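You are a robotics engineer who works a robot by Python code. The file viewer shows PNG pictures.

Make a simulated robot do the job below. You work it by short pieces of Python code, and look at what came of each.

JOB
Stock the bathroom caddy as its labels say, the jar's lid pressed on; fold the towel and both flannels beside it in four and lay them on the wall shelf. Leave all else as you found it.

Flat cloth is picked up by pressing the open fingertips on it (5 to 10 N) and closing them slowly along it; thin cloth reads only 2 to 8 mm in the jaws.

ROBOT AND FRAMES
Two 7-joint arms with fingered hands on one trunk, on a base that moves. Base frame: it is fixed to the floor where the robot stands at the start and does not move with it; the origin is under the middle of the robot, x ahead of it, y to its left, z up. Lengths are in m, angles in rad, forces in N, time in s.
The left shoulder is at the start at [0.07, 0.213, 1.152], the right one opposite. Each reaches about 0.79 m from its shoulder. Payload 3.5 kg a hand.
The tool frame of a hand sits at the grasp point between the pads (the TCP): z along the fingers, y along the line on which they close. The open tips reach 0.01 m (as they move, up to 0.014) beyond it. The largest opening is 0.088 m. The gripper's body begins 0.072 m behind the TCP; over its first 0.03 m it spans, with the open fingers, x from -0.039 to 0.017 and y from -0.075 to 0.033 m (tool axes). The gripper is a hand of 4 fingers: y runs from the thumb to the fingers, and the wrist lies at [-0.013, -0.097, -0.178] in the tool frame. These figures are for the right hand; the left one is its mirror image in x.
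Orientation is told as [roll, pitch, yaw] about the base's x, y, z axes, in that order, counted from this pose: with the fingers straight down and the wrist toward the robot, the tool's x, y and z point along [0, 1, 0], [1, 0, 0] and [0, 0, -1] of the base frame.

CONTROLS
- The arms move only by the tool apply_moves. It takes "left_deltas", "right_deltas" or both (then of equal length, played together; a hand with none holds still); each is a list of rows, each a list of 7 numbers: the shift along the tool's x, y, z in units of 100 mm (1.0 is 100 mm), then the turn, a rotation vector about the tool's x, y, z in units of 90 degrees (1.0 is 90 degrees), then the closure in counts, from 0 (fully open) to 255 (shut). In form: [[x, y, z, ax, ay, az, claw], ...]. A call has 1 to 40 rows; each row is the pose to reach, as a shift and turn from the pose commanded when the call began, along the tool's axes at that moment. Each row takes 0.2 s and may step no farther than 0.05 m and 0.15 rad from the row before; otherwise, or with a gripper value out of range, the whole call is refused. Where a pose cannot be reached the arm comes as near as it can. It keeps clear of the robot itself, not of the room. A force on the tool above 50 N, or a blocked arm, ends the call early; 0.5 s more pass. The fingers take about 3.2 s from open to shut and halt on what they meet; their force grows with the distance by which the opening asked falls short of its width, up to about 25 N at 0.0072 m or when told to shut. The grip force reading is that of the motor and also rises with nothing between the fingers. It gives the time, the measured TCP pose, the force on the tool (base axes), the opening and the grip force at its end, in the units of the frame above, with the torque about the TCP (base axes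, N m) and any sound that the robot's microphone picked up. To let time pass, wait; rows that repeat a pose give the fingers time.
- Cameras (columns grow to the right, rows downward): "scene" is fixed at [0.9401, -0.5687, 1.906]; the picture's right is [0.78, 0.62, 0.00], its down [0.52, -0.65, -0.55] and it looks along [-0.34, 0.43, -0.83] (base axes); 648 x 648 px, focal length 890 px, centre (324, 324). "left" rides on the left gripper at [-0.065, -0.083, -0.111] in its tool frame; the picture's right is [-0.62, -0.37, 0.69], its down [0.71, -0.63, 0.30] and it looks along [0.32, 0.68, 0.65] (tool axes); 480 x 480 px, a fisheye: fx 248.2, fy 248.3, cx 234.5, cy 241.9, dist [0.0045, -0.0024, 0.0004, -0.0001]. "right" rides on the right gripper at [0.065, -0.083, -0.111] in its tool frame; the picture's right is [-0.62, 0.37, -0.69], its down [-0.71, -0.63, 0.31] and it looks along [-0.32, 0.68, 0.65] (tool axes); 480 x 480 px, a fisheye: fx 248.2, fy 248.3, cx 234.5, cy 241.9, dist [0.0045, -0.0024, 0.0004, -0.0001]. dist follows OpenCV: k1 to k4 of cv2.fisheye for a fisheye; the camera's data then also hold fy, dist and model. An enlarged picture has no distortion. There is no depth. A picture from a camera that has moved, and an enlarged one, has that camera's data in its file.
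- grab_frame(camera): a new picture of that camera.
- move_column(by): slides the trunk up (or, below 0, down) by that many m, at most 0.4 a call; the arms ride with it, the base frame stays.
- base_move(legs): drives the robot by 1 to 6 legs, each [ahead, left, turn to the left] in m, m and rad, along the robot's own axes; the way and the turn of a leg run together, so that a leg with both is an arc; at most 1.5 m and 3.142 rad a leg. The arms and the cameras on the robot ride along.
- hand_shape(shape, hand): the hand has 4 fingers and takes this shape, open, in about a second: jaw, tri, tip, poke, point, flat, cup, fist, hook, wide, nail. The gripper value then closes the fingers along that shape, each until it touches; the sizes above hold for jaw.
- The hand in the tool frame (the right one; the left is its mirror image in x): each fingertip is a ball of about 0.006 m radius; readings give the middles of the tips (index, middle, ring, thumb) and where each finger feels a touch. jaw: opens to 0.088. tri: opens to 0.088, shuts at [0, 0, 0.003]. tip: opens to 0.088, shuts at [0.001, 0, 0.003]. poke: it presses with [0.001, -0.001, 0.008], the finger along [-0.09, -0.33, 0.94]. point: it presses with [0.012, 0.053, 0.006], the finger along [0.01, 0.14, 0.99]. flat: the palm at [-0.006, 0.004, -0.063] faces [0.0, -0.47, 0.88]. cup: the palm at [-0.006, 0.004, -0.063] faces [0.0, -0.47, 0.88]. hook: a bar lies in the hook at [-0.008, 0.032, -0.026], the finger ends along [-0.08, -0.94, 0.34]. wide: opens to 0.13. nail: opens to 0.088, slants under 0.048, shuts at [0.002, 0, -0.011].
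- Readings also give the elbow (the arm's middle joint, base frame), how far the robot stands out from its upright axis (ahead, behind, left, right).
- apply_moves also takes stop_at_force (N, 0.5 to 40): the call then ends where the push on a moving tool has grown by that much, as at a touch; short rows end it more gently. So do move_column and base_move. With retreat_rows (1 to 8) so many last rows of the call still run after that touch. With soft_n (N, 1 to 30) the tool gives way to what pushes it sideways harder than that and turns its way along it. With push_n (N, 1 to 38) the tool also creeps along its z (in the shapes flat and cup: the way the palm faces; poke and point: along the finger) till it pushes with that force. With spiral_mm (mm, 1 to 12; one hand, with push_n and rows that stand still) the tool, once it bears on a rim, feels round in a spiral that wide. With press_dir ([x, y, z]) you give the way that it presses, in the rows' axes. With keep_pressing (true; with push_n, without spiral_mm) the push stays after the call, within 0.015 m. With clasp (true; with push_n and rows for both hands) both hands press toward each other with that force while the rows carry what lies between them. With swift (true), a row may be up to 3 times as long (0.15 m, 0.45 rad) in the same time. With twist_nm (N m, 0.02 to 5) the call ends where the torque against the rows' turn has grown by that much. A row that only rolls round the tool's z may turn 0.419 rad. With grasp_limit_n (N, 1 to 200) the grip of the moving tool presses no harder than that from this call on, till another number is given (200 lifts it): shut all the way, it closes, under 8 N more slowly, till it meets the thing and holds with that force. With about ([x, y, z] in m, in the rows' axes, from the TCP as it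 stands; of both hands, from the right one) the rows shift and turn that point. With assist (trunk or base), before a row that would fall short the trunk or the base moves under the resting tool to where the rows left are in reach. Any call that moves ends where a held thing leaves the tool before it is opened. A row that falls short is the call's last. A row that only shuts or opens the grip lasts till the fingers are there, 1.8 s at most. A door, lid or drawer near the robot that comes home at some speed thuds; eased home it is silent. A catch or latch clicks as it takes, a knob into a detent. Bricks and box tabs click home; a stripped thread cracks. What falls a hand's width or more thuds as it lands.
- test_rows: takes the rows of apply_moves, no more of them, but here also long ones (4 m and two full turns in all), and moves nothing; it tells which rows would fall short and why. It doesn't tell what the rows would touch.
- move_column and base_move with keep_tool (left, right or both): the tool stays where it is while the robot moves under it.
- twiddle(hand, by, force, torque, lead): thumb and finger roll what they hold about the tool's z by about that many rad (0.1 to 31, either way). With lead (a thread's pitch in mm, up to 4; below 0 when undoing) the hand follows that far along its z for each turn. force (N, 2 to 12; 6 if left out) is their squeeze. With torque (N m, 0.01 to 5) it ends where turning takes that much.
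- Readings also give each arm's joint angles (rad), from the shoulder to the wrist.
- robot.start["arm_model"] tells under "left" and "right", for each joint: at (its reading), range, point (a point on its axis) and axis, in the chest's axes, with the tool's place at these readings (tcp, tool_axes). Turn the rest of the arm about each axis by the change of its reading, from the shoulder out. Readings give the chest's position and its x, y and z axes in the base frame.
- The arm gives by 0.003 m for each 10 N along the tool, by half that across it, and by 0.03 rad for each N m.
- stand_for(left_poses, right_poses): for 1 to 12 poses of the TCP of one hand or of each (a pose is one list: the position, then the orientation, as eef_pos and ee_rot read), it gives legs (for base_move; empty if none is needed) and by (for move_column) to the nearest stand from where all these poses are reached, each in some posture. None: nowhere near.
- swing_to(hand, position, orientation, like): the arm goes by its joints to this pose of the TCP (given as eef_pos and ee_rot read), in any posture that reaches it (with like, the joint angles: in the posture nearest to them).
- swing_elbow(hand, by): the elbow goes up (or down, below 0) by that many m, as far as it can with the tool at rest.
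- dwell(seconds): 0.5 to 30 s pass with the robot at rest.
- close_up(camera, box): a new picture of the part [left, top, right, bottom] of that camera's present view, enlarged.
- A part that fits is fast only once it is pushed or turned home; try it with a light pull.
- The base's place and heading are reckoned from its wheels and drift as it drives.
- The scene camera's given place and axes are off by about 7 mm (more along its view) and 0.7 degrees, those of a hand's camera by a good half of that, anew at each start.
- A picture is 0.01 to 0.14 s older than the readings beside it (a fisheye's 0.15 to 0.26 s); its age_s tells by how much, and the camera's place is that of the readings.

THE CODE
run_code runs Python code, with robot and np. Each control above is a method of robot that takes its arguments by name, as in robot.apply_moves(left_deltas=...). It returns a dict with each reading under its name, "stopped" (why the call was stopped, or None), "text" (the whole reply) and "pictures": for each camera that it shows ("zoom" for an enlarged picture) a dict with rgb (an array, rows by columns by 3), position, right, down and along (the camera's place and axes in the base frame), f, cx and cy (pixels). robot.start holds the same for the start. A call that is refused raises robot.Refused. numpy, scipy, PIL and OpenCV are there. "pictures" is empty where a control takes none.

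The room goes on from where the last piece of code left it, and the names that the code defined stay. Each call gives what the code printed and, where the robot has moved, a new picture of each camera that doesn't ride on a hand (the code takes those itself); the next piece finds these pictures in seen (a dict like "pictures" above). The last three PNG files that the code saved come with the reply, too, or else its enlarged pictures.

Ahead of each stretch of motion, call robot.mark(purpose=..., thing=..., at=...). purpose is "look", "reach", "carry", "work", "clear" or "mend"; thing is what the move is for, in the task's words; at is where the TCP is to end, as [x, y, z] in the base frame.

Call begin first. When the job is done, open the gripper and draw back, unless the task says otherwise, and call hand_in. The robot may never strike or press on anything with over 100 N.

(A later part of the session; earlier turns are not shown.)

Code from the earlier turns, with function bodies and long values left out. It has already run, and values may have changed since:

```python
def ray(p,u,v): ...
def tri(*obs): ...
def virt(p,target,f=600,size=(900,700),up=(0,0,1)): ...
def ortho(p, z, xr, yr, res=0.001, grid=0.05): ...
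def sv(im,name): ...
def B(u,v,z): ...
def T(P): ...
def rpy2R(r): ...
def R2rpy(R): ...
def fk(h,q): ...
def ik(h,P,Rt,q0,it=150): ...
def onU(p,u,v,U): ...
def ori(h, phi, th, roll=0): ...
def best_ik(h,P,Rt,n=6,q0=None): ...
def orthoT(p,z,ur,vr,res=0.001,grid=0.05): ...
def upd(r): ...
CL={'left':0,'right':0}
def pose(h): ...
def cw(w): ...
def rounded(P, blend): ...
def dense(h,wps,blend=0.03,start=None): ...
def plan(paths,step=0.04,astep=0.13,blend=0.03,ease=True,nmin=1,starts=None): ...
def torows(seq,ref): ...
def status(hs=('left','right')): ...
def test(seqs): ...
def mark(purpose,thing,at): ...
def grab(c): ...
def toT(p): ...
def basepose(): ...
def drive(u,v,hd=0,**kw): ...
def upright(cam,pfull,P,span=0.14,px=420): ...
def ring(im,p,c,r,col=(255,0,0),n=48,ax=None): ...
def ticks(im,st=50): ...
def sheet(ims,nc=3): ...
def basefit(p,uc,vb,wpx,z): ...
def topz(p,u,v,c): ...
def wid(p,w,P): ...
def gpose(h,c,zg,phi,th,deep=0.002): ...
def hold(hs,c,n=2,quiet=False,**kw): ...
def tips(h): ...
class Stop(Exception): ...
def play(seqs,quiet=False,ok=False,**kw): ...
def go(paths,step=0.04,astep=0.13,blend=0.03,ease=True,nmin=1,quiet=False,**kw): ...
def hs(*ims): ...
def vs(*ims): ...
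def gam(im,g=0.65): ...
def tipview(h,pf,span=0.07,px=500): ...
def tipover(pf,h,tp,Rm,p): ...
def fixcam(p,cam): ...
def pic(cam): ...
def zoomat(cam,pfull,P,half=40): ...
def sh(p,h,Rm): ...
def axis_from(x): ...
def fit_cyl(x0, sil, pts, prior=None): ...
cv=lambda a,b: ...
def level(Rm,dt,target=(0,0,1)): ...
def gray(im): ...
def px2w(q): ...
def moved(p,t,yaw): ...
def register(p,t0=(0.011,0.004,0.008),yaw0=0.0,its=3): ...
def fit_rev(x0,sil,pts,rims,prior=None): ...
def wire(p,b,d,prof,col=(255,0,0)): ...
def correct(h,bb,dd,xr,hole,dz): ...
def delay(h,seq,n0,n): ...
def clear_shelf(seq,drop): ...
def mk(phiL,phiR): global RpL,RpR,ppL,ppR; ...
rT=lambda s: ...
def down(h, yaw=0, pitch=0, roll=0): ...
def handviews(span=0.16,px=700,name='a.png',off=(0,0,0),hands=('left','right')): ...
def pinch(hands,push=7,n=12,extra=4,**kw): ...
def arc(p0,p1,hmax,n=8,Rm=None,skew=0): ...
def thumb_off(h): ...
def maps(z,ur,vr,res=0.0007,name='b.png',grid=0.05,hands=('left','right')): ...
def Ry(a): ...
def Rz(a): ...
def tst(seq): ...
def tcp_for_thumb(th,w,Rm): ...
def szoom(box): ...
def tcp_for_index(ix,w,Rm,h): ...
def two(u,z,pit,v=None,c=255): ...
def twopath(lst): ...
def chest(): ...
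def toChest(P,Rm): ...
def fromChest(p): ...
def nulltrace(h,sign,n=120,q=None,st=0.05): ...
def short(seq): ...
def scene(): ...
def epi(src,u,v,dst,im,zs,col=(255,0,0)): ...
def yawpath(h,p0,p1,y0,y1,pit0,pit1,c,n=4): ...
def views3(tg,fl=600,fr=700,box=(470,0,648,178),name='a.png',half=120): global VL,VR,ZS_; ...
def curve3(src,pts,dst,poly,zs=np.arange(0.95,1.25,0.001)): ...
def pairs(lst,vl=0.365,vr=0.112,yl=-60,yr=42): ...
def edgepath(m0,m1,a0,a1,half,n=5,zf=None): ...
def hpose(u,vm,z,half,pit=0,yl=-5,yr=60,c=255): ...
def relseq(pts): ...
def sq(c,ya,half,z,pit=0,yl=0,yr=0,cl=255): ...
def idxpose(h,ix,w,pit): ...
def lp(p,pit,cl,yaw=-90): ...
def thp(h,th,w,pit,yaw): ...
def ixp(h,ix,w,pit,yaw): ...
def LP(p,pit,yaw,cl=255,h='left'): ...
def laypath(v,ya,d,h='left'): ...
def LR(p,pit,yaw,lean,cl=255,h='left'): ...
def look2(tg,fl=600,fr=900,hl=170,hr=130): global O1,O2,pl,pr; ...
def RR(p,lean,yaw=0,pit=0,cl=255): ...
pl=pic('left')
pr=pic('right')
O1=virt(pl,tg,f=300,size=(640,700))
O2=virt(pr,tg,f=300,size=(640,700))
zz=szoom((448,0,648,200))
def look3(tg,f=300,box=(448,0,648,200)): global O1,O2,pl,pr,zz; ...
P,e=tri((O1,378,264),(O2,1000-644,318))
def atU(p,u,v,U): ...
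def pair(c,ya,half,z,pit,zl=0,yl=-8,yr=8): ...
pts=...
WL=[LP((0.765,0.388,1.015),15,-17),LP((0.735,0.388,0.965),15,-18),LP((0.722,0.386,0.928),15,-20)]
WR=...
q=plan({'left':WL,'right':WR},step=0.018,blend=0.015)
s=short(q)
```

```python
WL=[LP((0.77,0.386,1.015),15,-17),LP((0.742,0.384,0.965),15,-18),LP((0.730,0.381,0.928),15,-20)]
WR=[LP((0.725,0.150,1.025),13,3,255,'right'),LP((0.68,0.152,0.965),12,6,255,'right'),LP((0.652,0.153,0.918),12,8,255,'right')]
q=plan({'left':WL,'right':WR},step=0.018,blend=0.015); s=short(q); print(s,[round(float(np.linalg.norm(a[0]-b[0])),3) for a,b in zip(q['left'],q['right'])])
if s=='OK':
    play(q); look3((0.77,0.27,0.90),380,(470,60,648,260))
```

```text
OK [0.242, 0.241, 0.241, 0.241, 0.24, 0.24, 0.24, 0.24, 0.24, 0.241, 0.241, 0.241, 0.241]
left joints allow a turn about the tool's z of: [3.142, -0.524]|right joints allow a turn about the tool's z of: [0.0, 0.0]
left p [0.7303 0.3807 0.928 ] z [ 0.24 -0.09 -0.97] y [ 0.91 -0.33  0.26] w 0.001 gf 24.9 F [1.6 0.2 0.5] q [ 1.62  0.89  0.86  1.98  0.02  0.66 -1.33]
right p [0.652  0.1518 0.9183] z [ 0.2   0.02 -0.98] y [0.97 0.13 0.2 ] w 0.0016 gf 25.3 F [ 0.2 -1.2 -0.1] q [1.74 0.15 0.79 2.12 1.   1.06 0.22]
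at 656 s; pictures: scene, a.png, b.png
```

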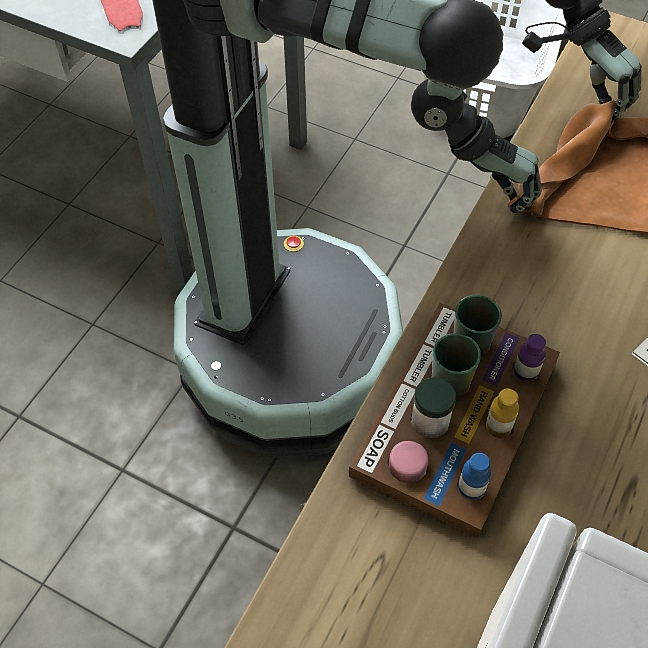

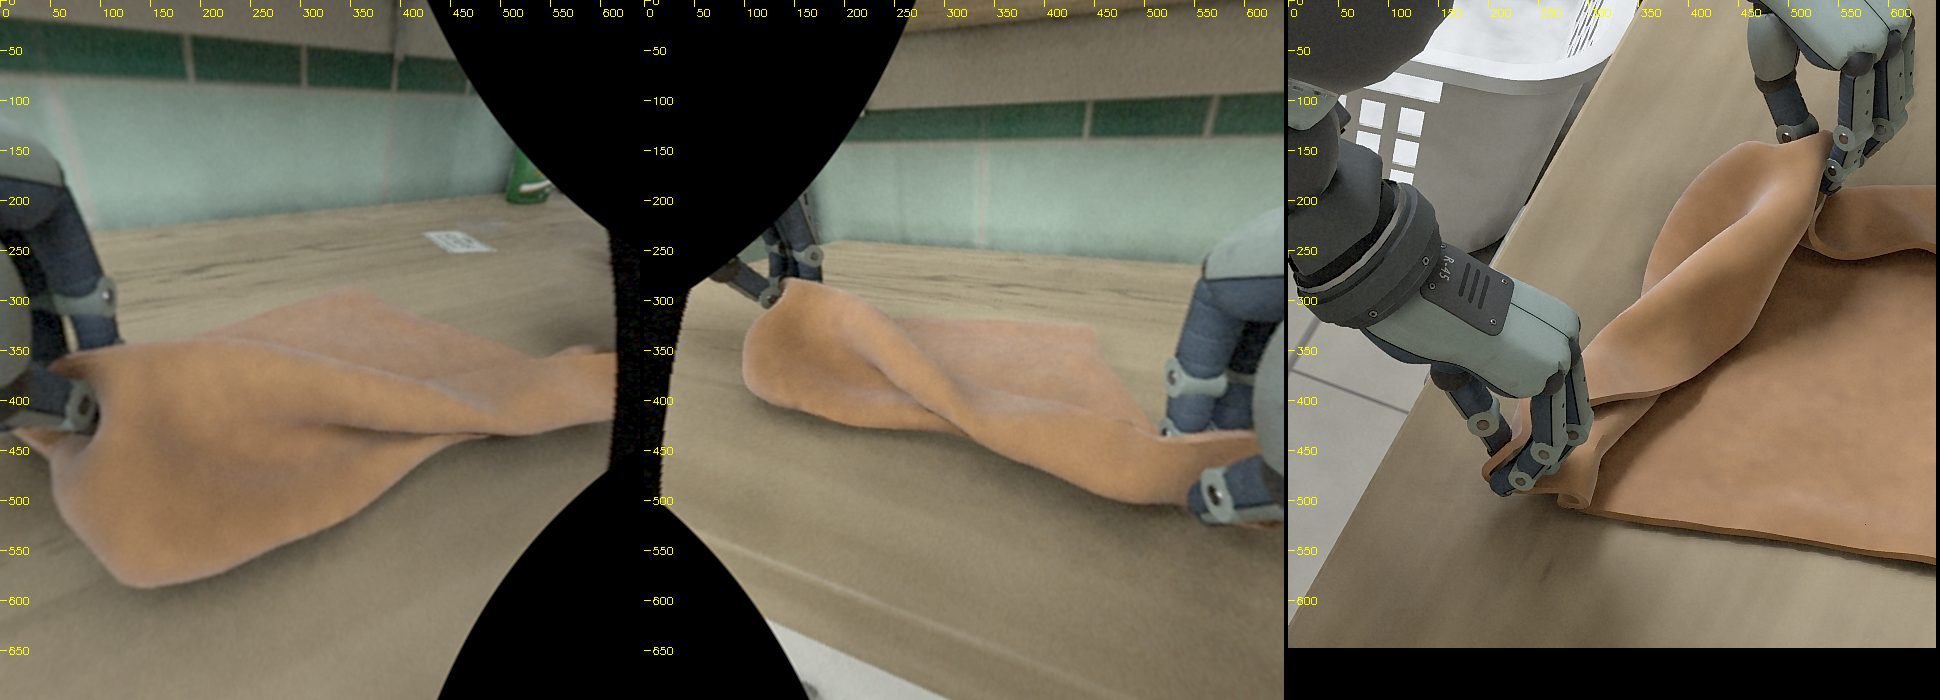

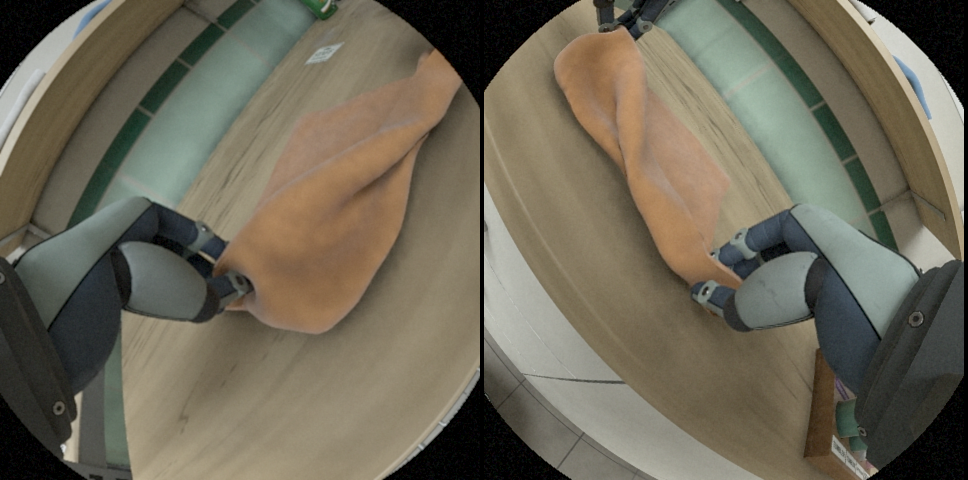

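```python
ims=[gam(ortho(p,0.893,(0.60,1.0),(0.08,0.50),0.0007,0.05),g) for p,g in((zz,0.6),(pl,0.7),(pr,0.7))]
sv(hs(*ims),'a.png')
z2=szoom((570,80,648,170)); z3=szoom((500,150,590,240))
tg=(0.75,0.39,0.91); O3=virt(zoomat('left',pl,tg,90),tg,f=900,size=(640,648))
sv(hs(ticks(gam(z2['rgb'],0.55)),ticks(gam(z3['rgb'],0.55)),ticks(gam(O3['rgb'],0.55))),'b.png')
```

```text
at 656 s; pictures: a.png, b.png
```

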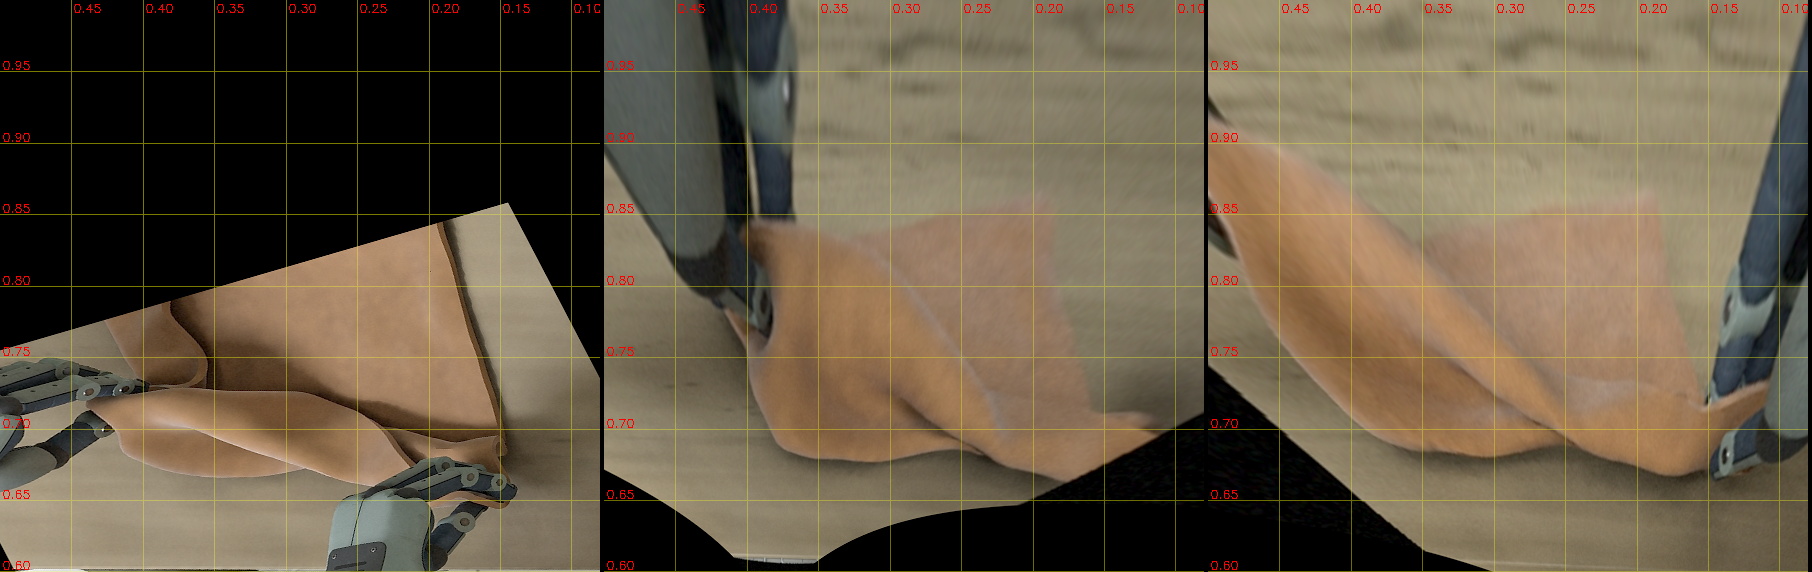

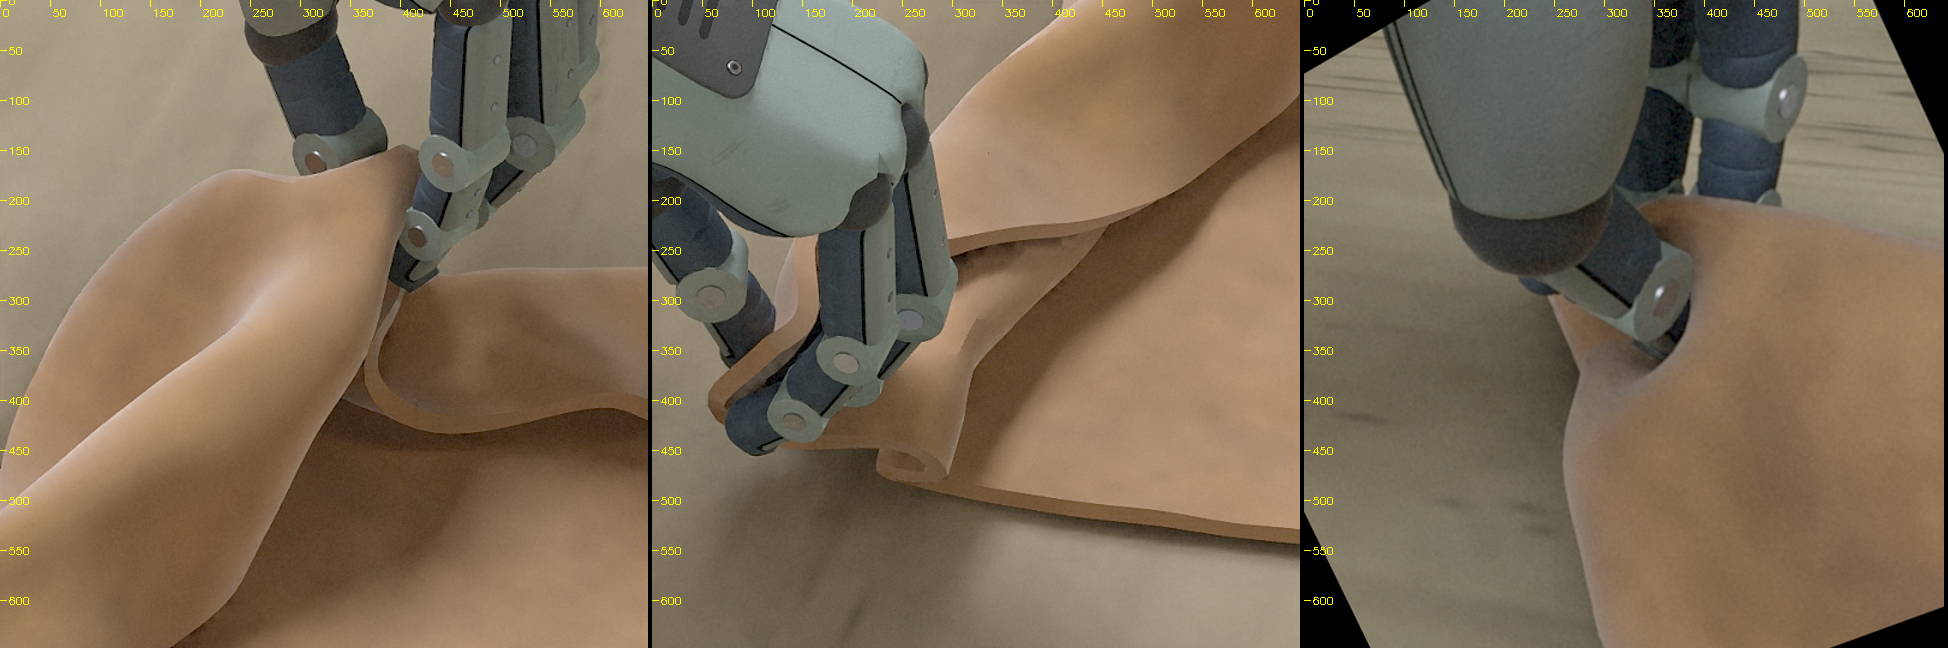

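```python
p0,R0_=pose('left')
rel=[(p0+np.array([0,0.0,0.002*k]),R0_,cw(w)) for k,w in enumerate((0.008,0.016,0.026,0.036))]
q2=plan({'left':[LP((0.735,0.40,0.975),12,-18,cw(0.045)),LP((0.78,0.42,0.995),5,-5,cw(0.04))]},step=0.025,starts={'left':rel[-1]})
qq={'left':rel+q2['left']}; s=short(qq); print(s)
if s=='OK':
    mark('clear','orange flannel',(0.78,0.42,0.995)); play(qq); look3((0.75,0.30,0.90),420,(470,60,648,260))
    sv(hs(*[gam(ortho(p,0.895,(0.58,0.95),(0.08,0.50),0.0007,0.05),g) for p,g in((zz,0.6),(pl,0.7),(pr,0.7))]),'c.png')
```

```text
OK
left joints allow a turn about the tool's z of: [4.014, -1.92]
left p [0.7794 0.4195 0.9958] z [ 0.09 -0.   -1.  ] y [ 0.99 -0.09  0.09] w 0.0371 gf 0.0 F [1.  0.  0.1] q [ 1.88  0.77  0.97  1.84  0.68  0.48 -0.72]
at 659 s; pictures: scene, a.png, b.png, c.png
```

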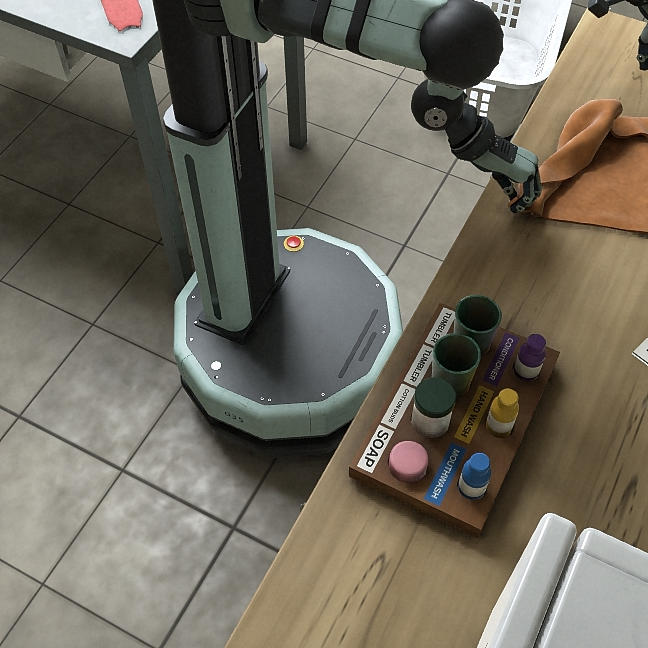

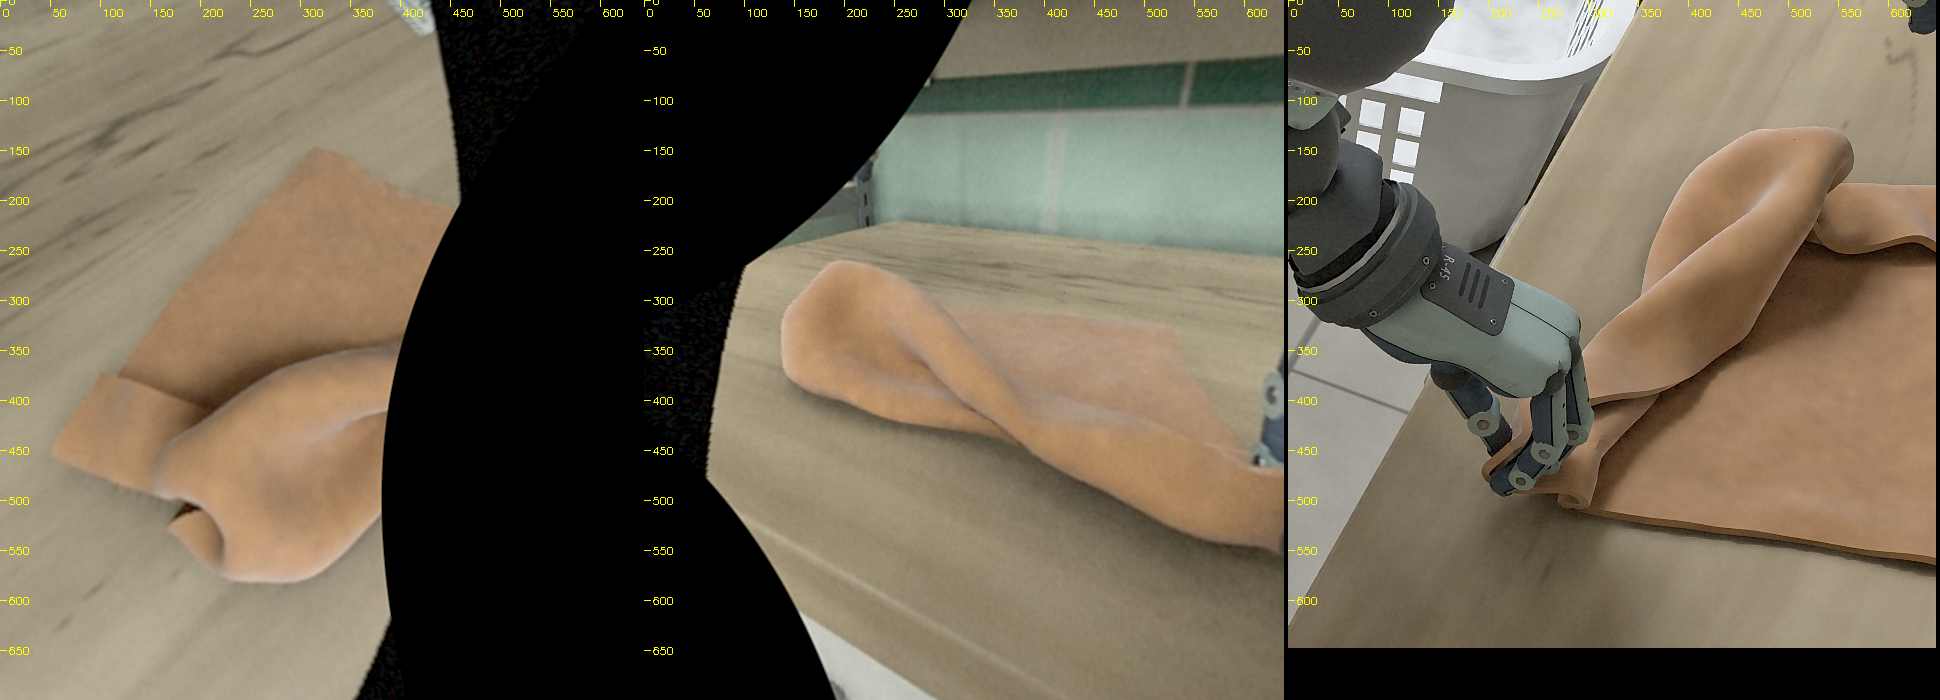

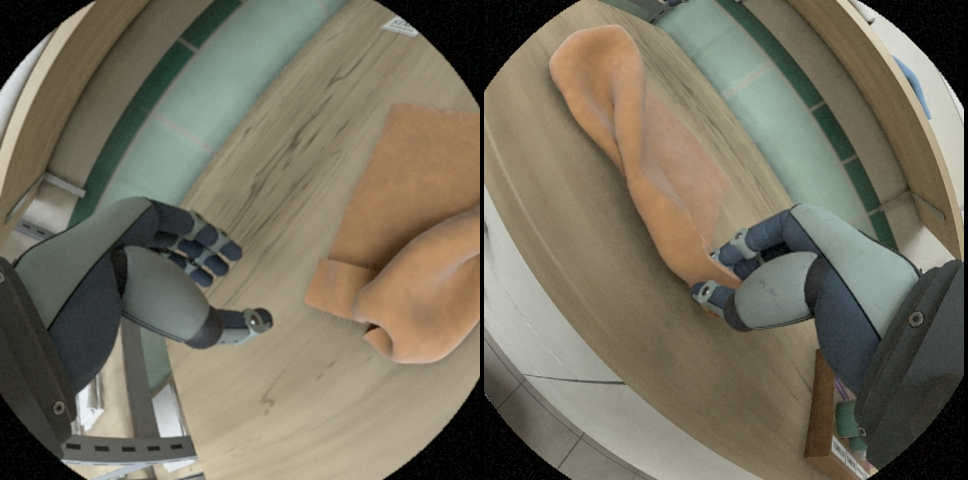

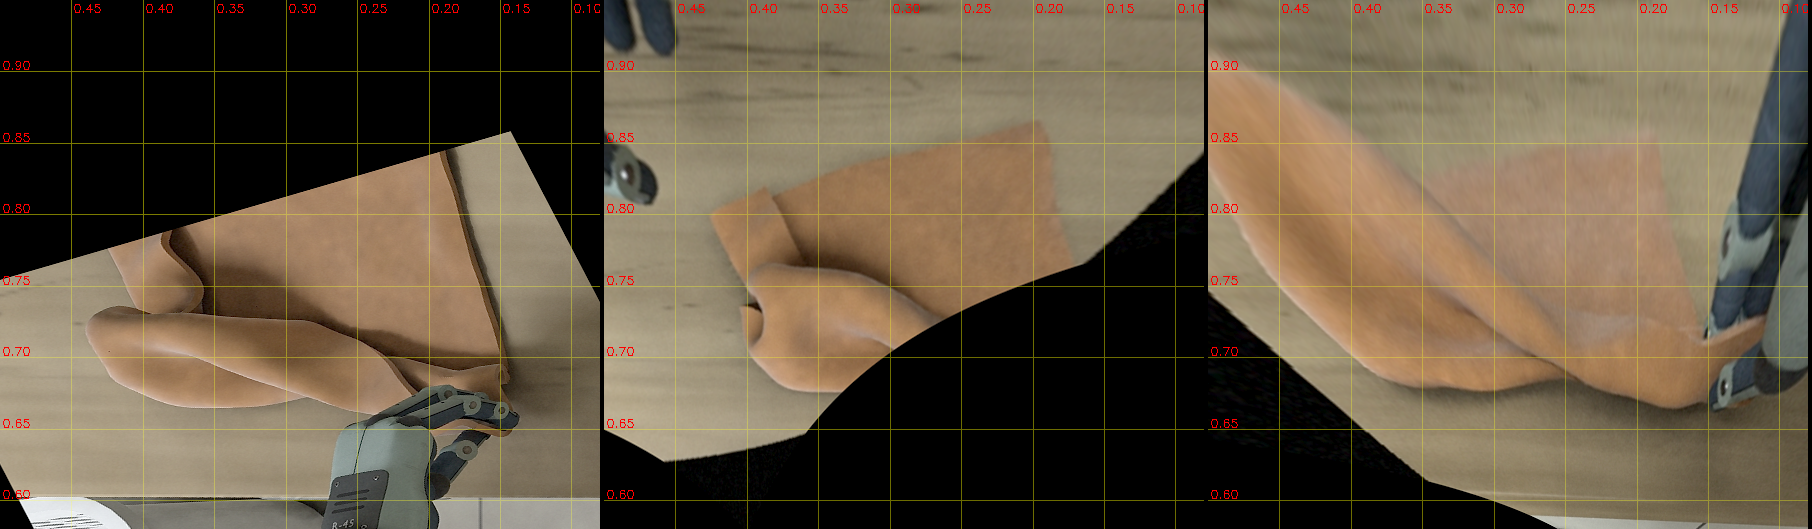

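```python
p0,R0_=pose('right')
rel=[(p0+np.array([0,0.0,0.002*k]),R0_,cw(w)) for k,w in enumerate((0.008,0.016,0.026,0.034))]
q2=plan({'right':[LP((0.66,0.145,0.965),10,9,cw(0.034),'right'),LP((0.79,0.195,0.97),3,13,cw(0.034),'right'),LP((0.825,0.21,0.935),0,14,cw(0.034),'right')]},step=0.03,starts={'right':rel[-1]})
qq={'right':rel+q2['right']}; s=short(qq); print(s)
if s=='OK':
    mark('reach','orange flannel',(0.825,0.21,0.935)); play(qq)
    pl=pic('left'); pr=pic('right'); tg=(0.80,0.39,0.905)
    O1=virt(zoomat('left',pl,tg,90),tg,f=900,size=(800,700)); O2=virt(zoomat('right',pr,tg,70),tg,f=1000,size=(800,700))
    sv(hs(ticks(gam(O1['rgb'],0.6)),ticks(gam(O2['rgb'],0.6))),'a.png')
    sv(hs(*[gam(ortho(p,0.893,(0.62,0.92),(0.10,0.50),0.0005,0.05),g) for p,g in((pl,0.7),(pr,0.7))]),'c.png')
```

```text
OK
right joints allow a turn about the tool's z of: [0.873, -1.222]
right p [0.8244 0.2112 0.9357] z [ 0.  0. -1.] y [0.97 0.24 0.  ] w 0.0333 gf 0.0 F [ 0.1 -1.3  0.1] q [ 1.74  0.03  0.83  1.25  0.58  0.2  -0.5 ]
at 663 s; pictures: scene, a.png, c.png
```

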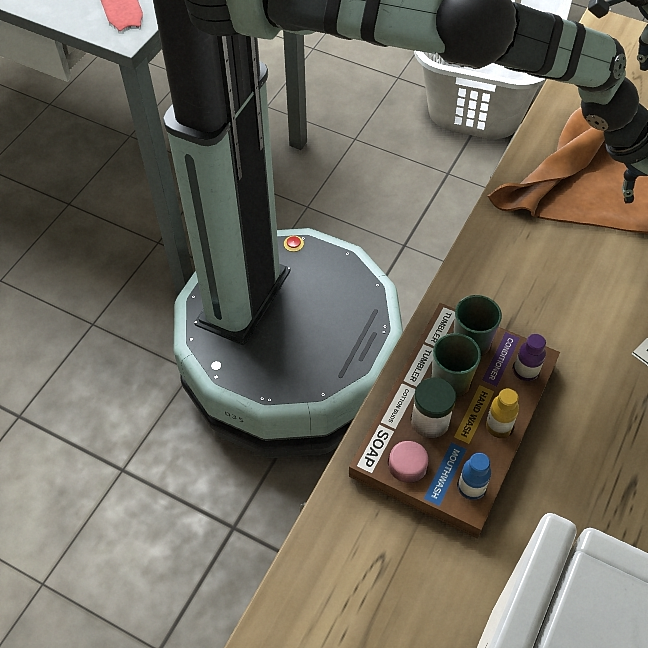

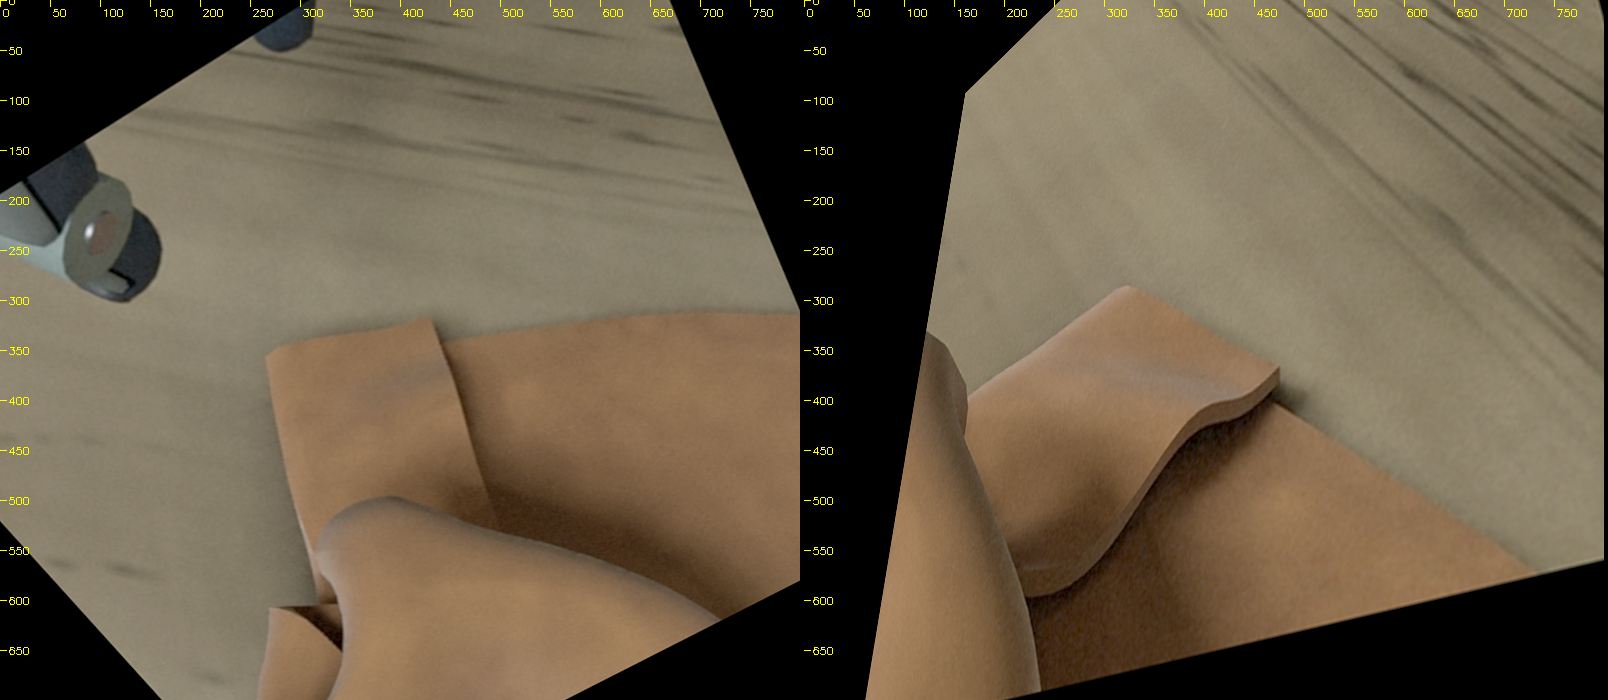

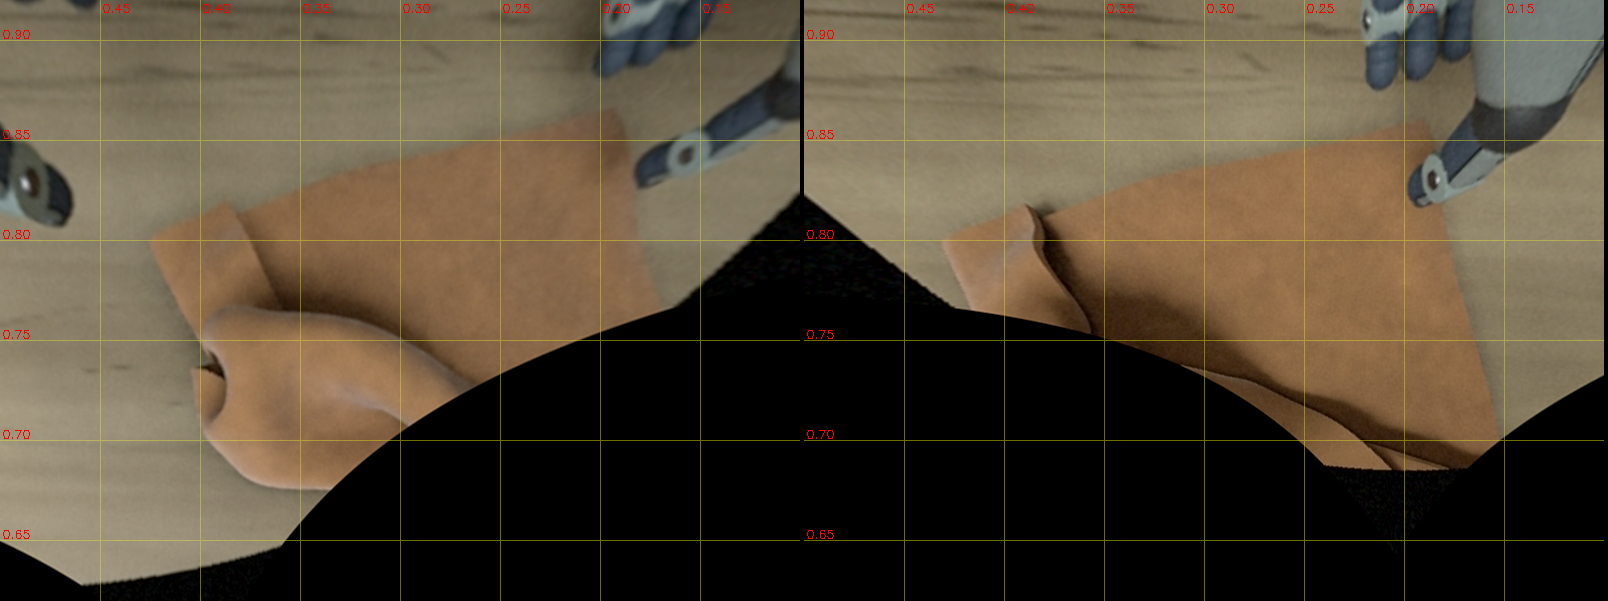

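```python
print('K1',tri((O1,431,320),(O2,1278-804,368)),'fold',tri((O1,266,354),(O2,1125-804,287)),'hump',tri((O1,450,368),(O2,1200-804,408)))
wr=[LP((0.825,0.2115,0.908),0,14,cw(0.034),'right')]
wl=[LP((0.80,0.385,0.985),2,10,cw(0.034)),LP((0.80,0.37,0.955),0,18,cw(0.034))]
q=plan({'left':wl,'right':wr},step=0.015); s=short(q); print(s)
def gaps(q):
    out=[]
    for a,b in zip(q['left'],q['right']):
        A=[a[0]+a[1]@np.array(v) for v in ([-0.065,-0.083,-0.111],[0.013,-0.097,-0.178],[0,0,-0.05])]
        Bp=[b[0]+b[1]@np.array(v) for v in ([0.065,-0.083,-0.111],[-0.013,-0.097,-0.178],[0,0,-0.05])]
        out.append(round(min(float(np.linalg.norm(x-y)) for x in A for y in Bp),3))
    return out
print(gaps(q))
```

```text
K1 (array([0.8155, 0.3852, 0.8974]), [0.0001, 0.0001]) fold (array([0.7962, 0.4241, 0.8981]), [0.0004, 0.0004]) hump (array([0.7941, 0.3764, 0.9058]), [0.0026, 0.0026])
OK
[0.119, 0.102, 0.086, 0.074, 0.064, 0.059, 0.056]
at 663 s; pictures: scene
```

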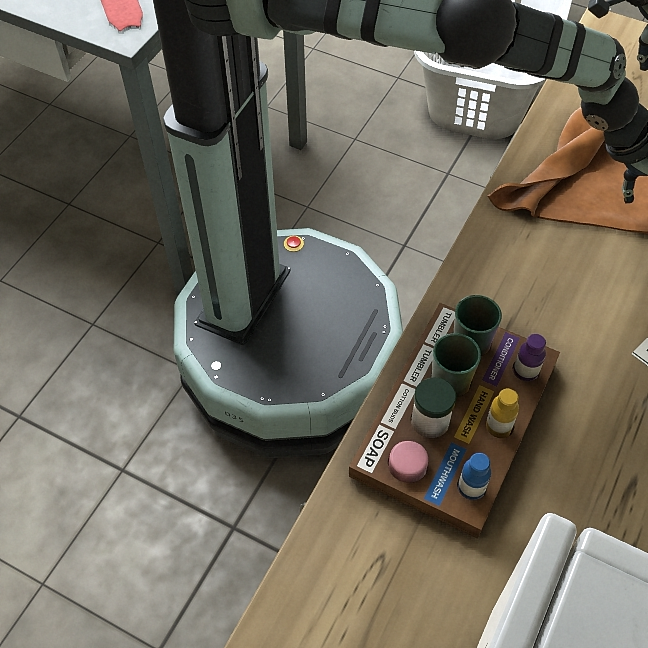

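```python
wl=[LP((0.795,0.385,0.98),2,-20,cw(0.02)),LP((0.797,0.362,0.95),0,-30,cw(0.01))]
q=plan({'left':wl,'right':wr},step=0.015); s=short(q); print(s,gaps(q))
if s=='OK':
    mark('reach','orange flannel',(0.825,0.2115,0.903)); play(q)
    hold('right',CL['right'],6,push_n=7); pinch(['right'],push=7,n=8)
    pl=pic('left'); pr=pic('right'); tg=(0.80,0.39,0.905)
    O1=virt(zoomat('left',pl,tg,110),tg,f=700,size=(800,700)); O2=virt(zoomat('right',pr,tg,70),tg,f=1000,size=(800,700))
    sv(hs(ticks(gam(O1['rgb'],0.6)),ticks(gam(O2['rgb'],0.6))),'a.png'); sv(hs(gam(pl['rgb']),gam(pr['rgb'])),'b.png')
    sv(hs(*[gam(ortho(p,0.895,(0.62,0.92),(0.10,0.50),0.0005,0.05),g) for p,g in((pl,0.7),(pr,0.7))]),'c.png')
```

```text
OK [0.127, 0.125, 0.122, 0.12, 0.115, 0.111, 0.109, 0.108]
left joints allow a turn about the tool's z of: [1.571, -1.571]|right joints allow a turn about the tool's z of: [0.698, -1.222]
left p [0.7966 0.3618 0.9497] z [-0.01 -0.   -1.  ] y [ 0.87 -0.5  -0.  ] w 0.0115 gf 0.0 F [1.  0.3 0.3] q [ 1.75  0.61  0.94  1.56  0.46  0.12 -1.14]
right p [0.8246 0.2119 0.9081] z [ 0.  0. -1.] y [0.97 0.24 0.  ] w 0.0333 gf 0.1 F [ 0.1 -1.2  0.3] q [ 1.67  0.01  0.8   1.2   0.54  0.21 -0.52]
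right p [0.8259 0.2119 0.9039] z [ 0.  0. -1.] y [0.97 0.24 0.  ] w 0.032 gf 0.0 F [-0.7 -1.4  7.4] q [ 1.66  0.    0.79  1.17  0.53  0.2  -0.52]
right [[0.0047, 0.008, 0.0026], [-0.0098, 0.0096, 0.0021], [-0.0229, 0.0054, 0.0002], [-0.0019, -0.0007, -0.0004]] None
None
right p [0.8253 0.2124 0.9026] z [ 0.  0. -1.] y [0.97 0.24 0.  ] w 0.0064 gf 24.7 F [-0.6 -0.3  6.6] q [ 1.66 -0.    0.79  1.17  0.53  0.2  -0.52]
at 670 s; pictures: scene, a.png, b.png, c.png
```

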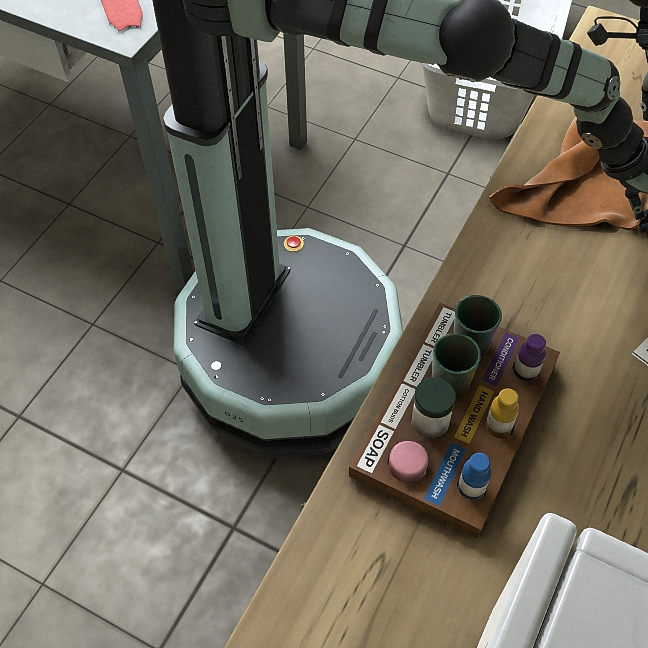

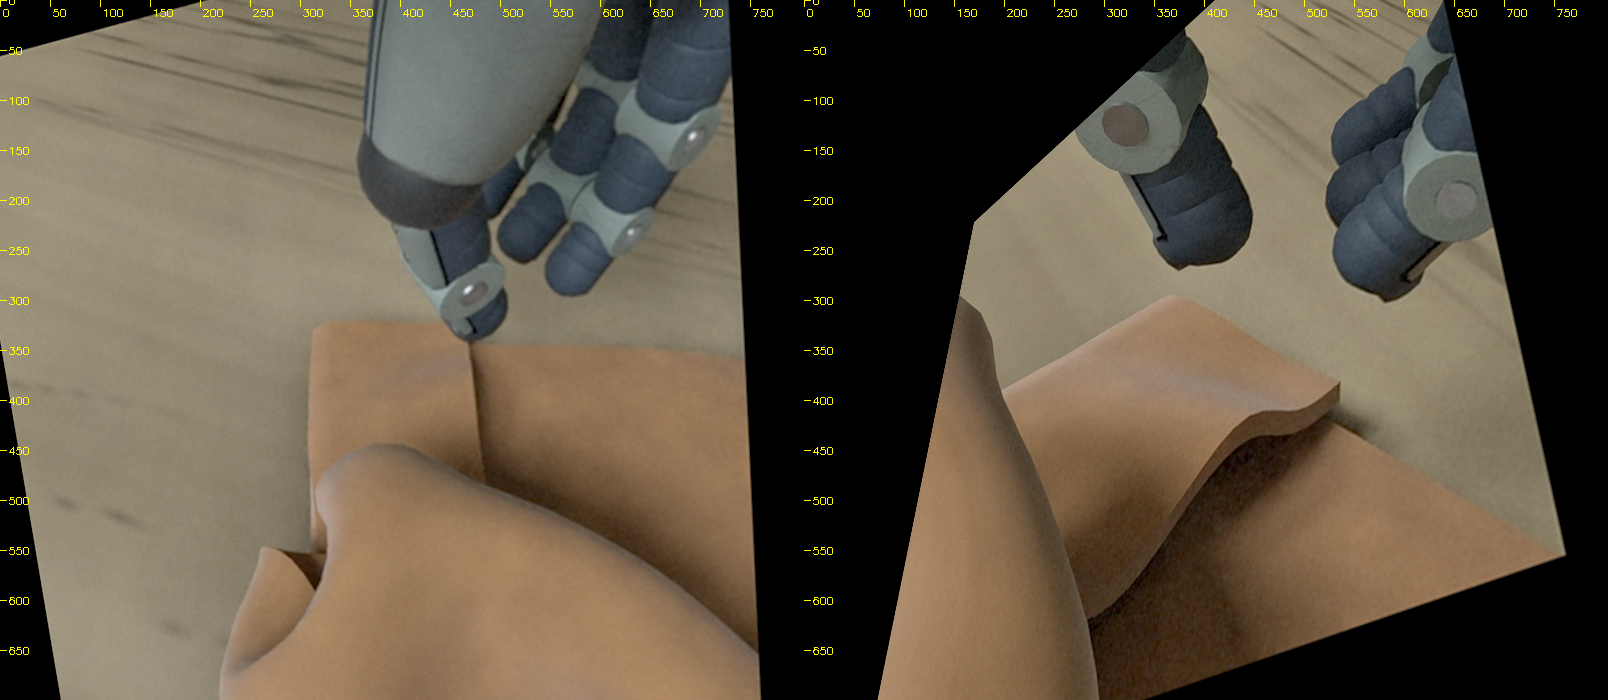

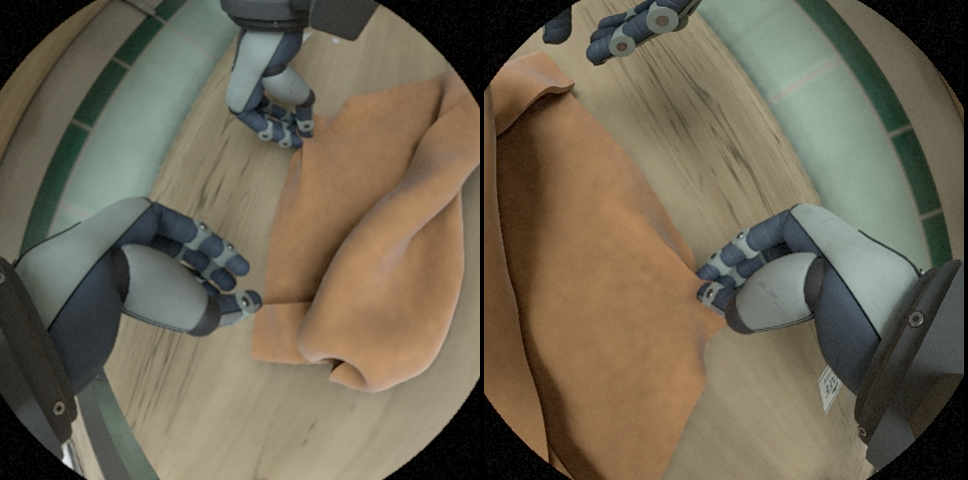

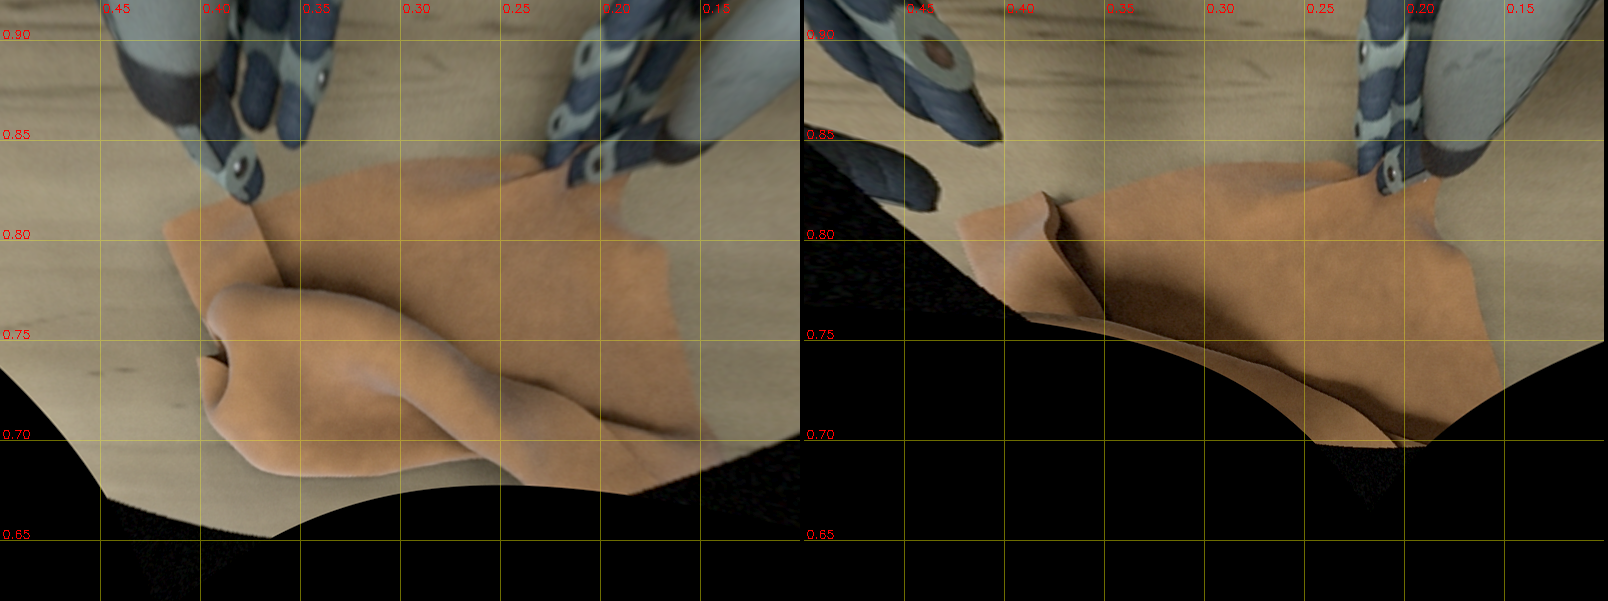

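```python
wl=[LP((0.801,0.348,0.925),0,-30,cw(0.01)),LP((0.801,0.348,0.9075),0,-30,cw(0.01)),LP((0.786,0.388,0.9075),0,-25,cw(0.01)),LP((0.776,0.418,0.909),0,-12,cw(0.012))]
q=plan({'left':wl},step=0.01,blend=0.004); s=short(q); print(s,gaps({'left':q['left'],'right':[pose('right')]*len(q['left'])}))
if s=='OK':
    mark('work','orange flannel',wl[-1][0]); play(q)
    pl=pic('left'); pr=pic('right'); tg=(0.78,0.42,0.905)
    O1=virt(zoomat('left',pl,tg,130),tg,f=700,size=(800,700)); O2=virt(zoomat('right',pr,tg,70),tg,f=1000,size=(800,700))
    sv(hs(ticks(gam(O1['rgb'],0.6)),ticks(gam(O2['rgb'],0.6))),'a.png')
    sv(hs(*[gam(ortho(p,0.895,(0.62,0.92),(0.10,0.50),0.0005,0.05),g) for p,g in((pl,0.7),(pr,0.7))]),'c.png')
```

```text
OK [0.107, 0.099, 0.091, 0.086, 0.085, 0.091, 0.099, 0.106, 0.114, 0.119, 0.122, 0.124, 0.125, 0.126]
left joints allow a turn about the tool's z of: [1.92, -1.745]
left p [0.7763 0.418  0.9088] z [ 0. -0. -1.] y [ 0.98 -0.21  0.  ] w 0.0134 gf 0.0 F [ 0.8 -0.4  0.5] q [ 1.67  0.71  0.92  1.65  0.47  0.38 -0.95]
at 674 s; pictures: scene, a.png, c.png
```

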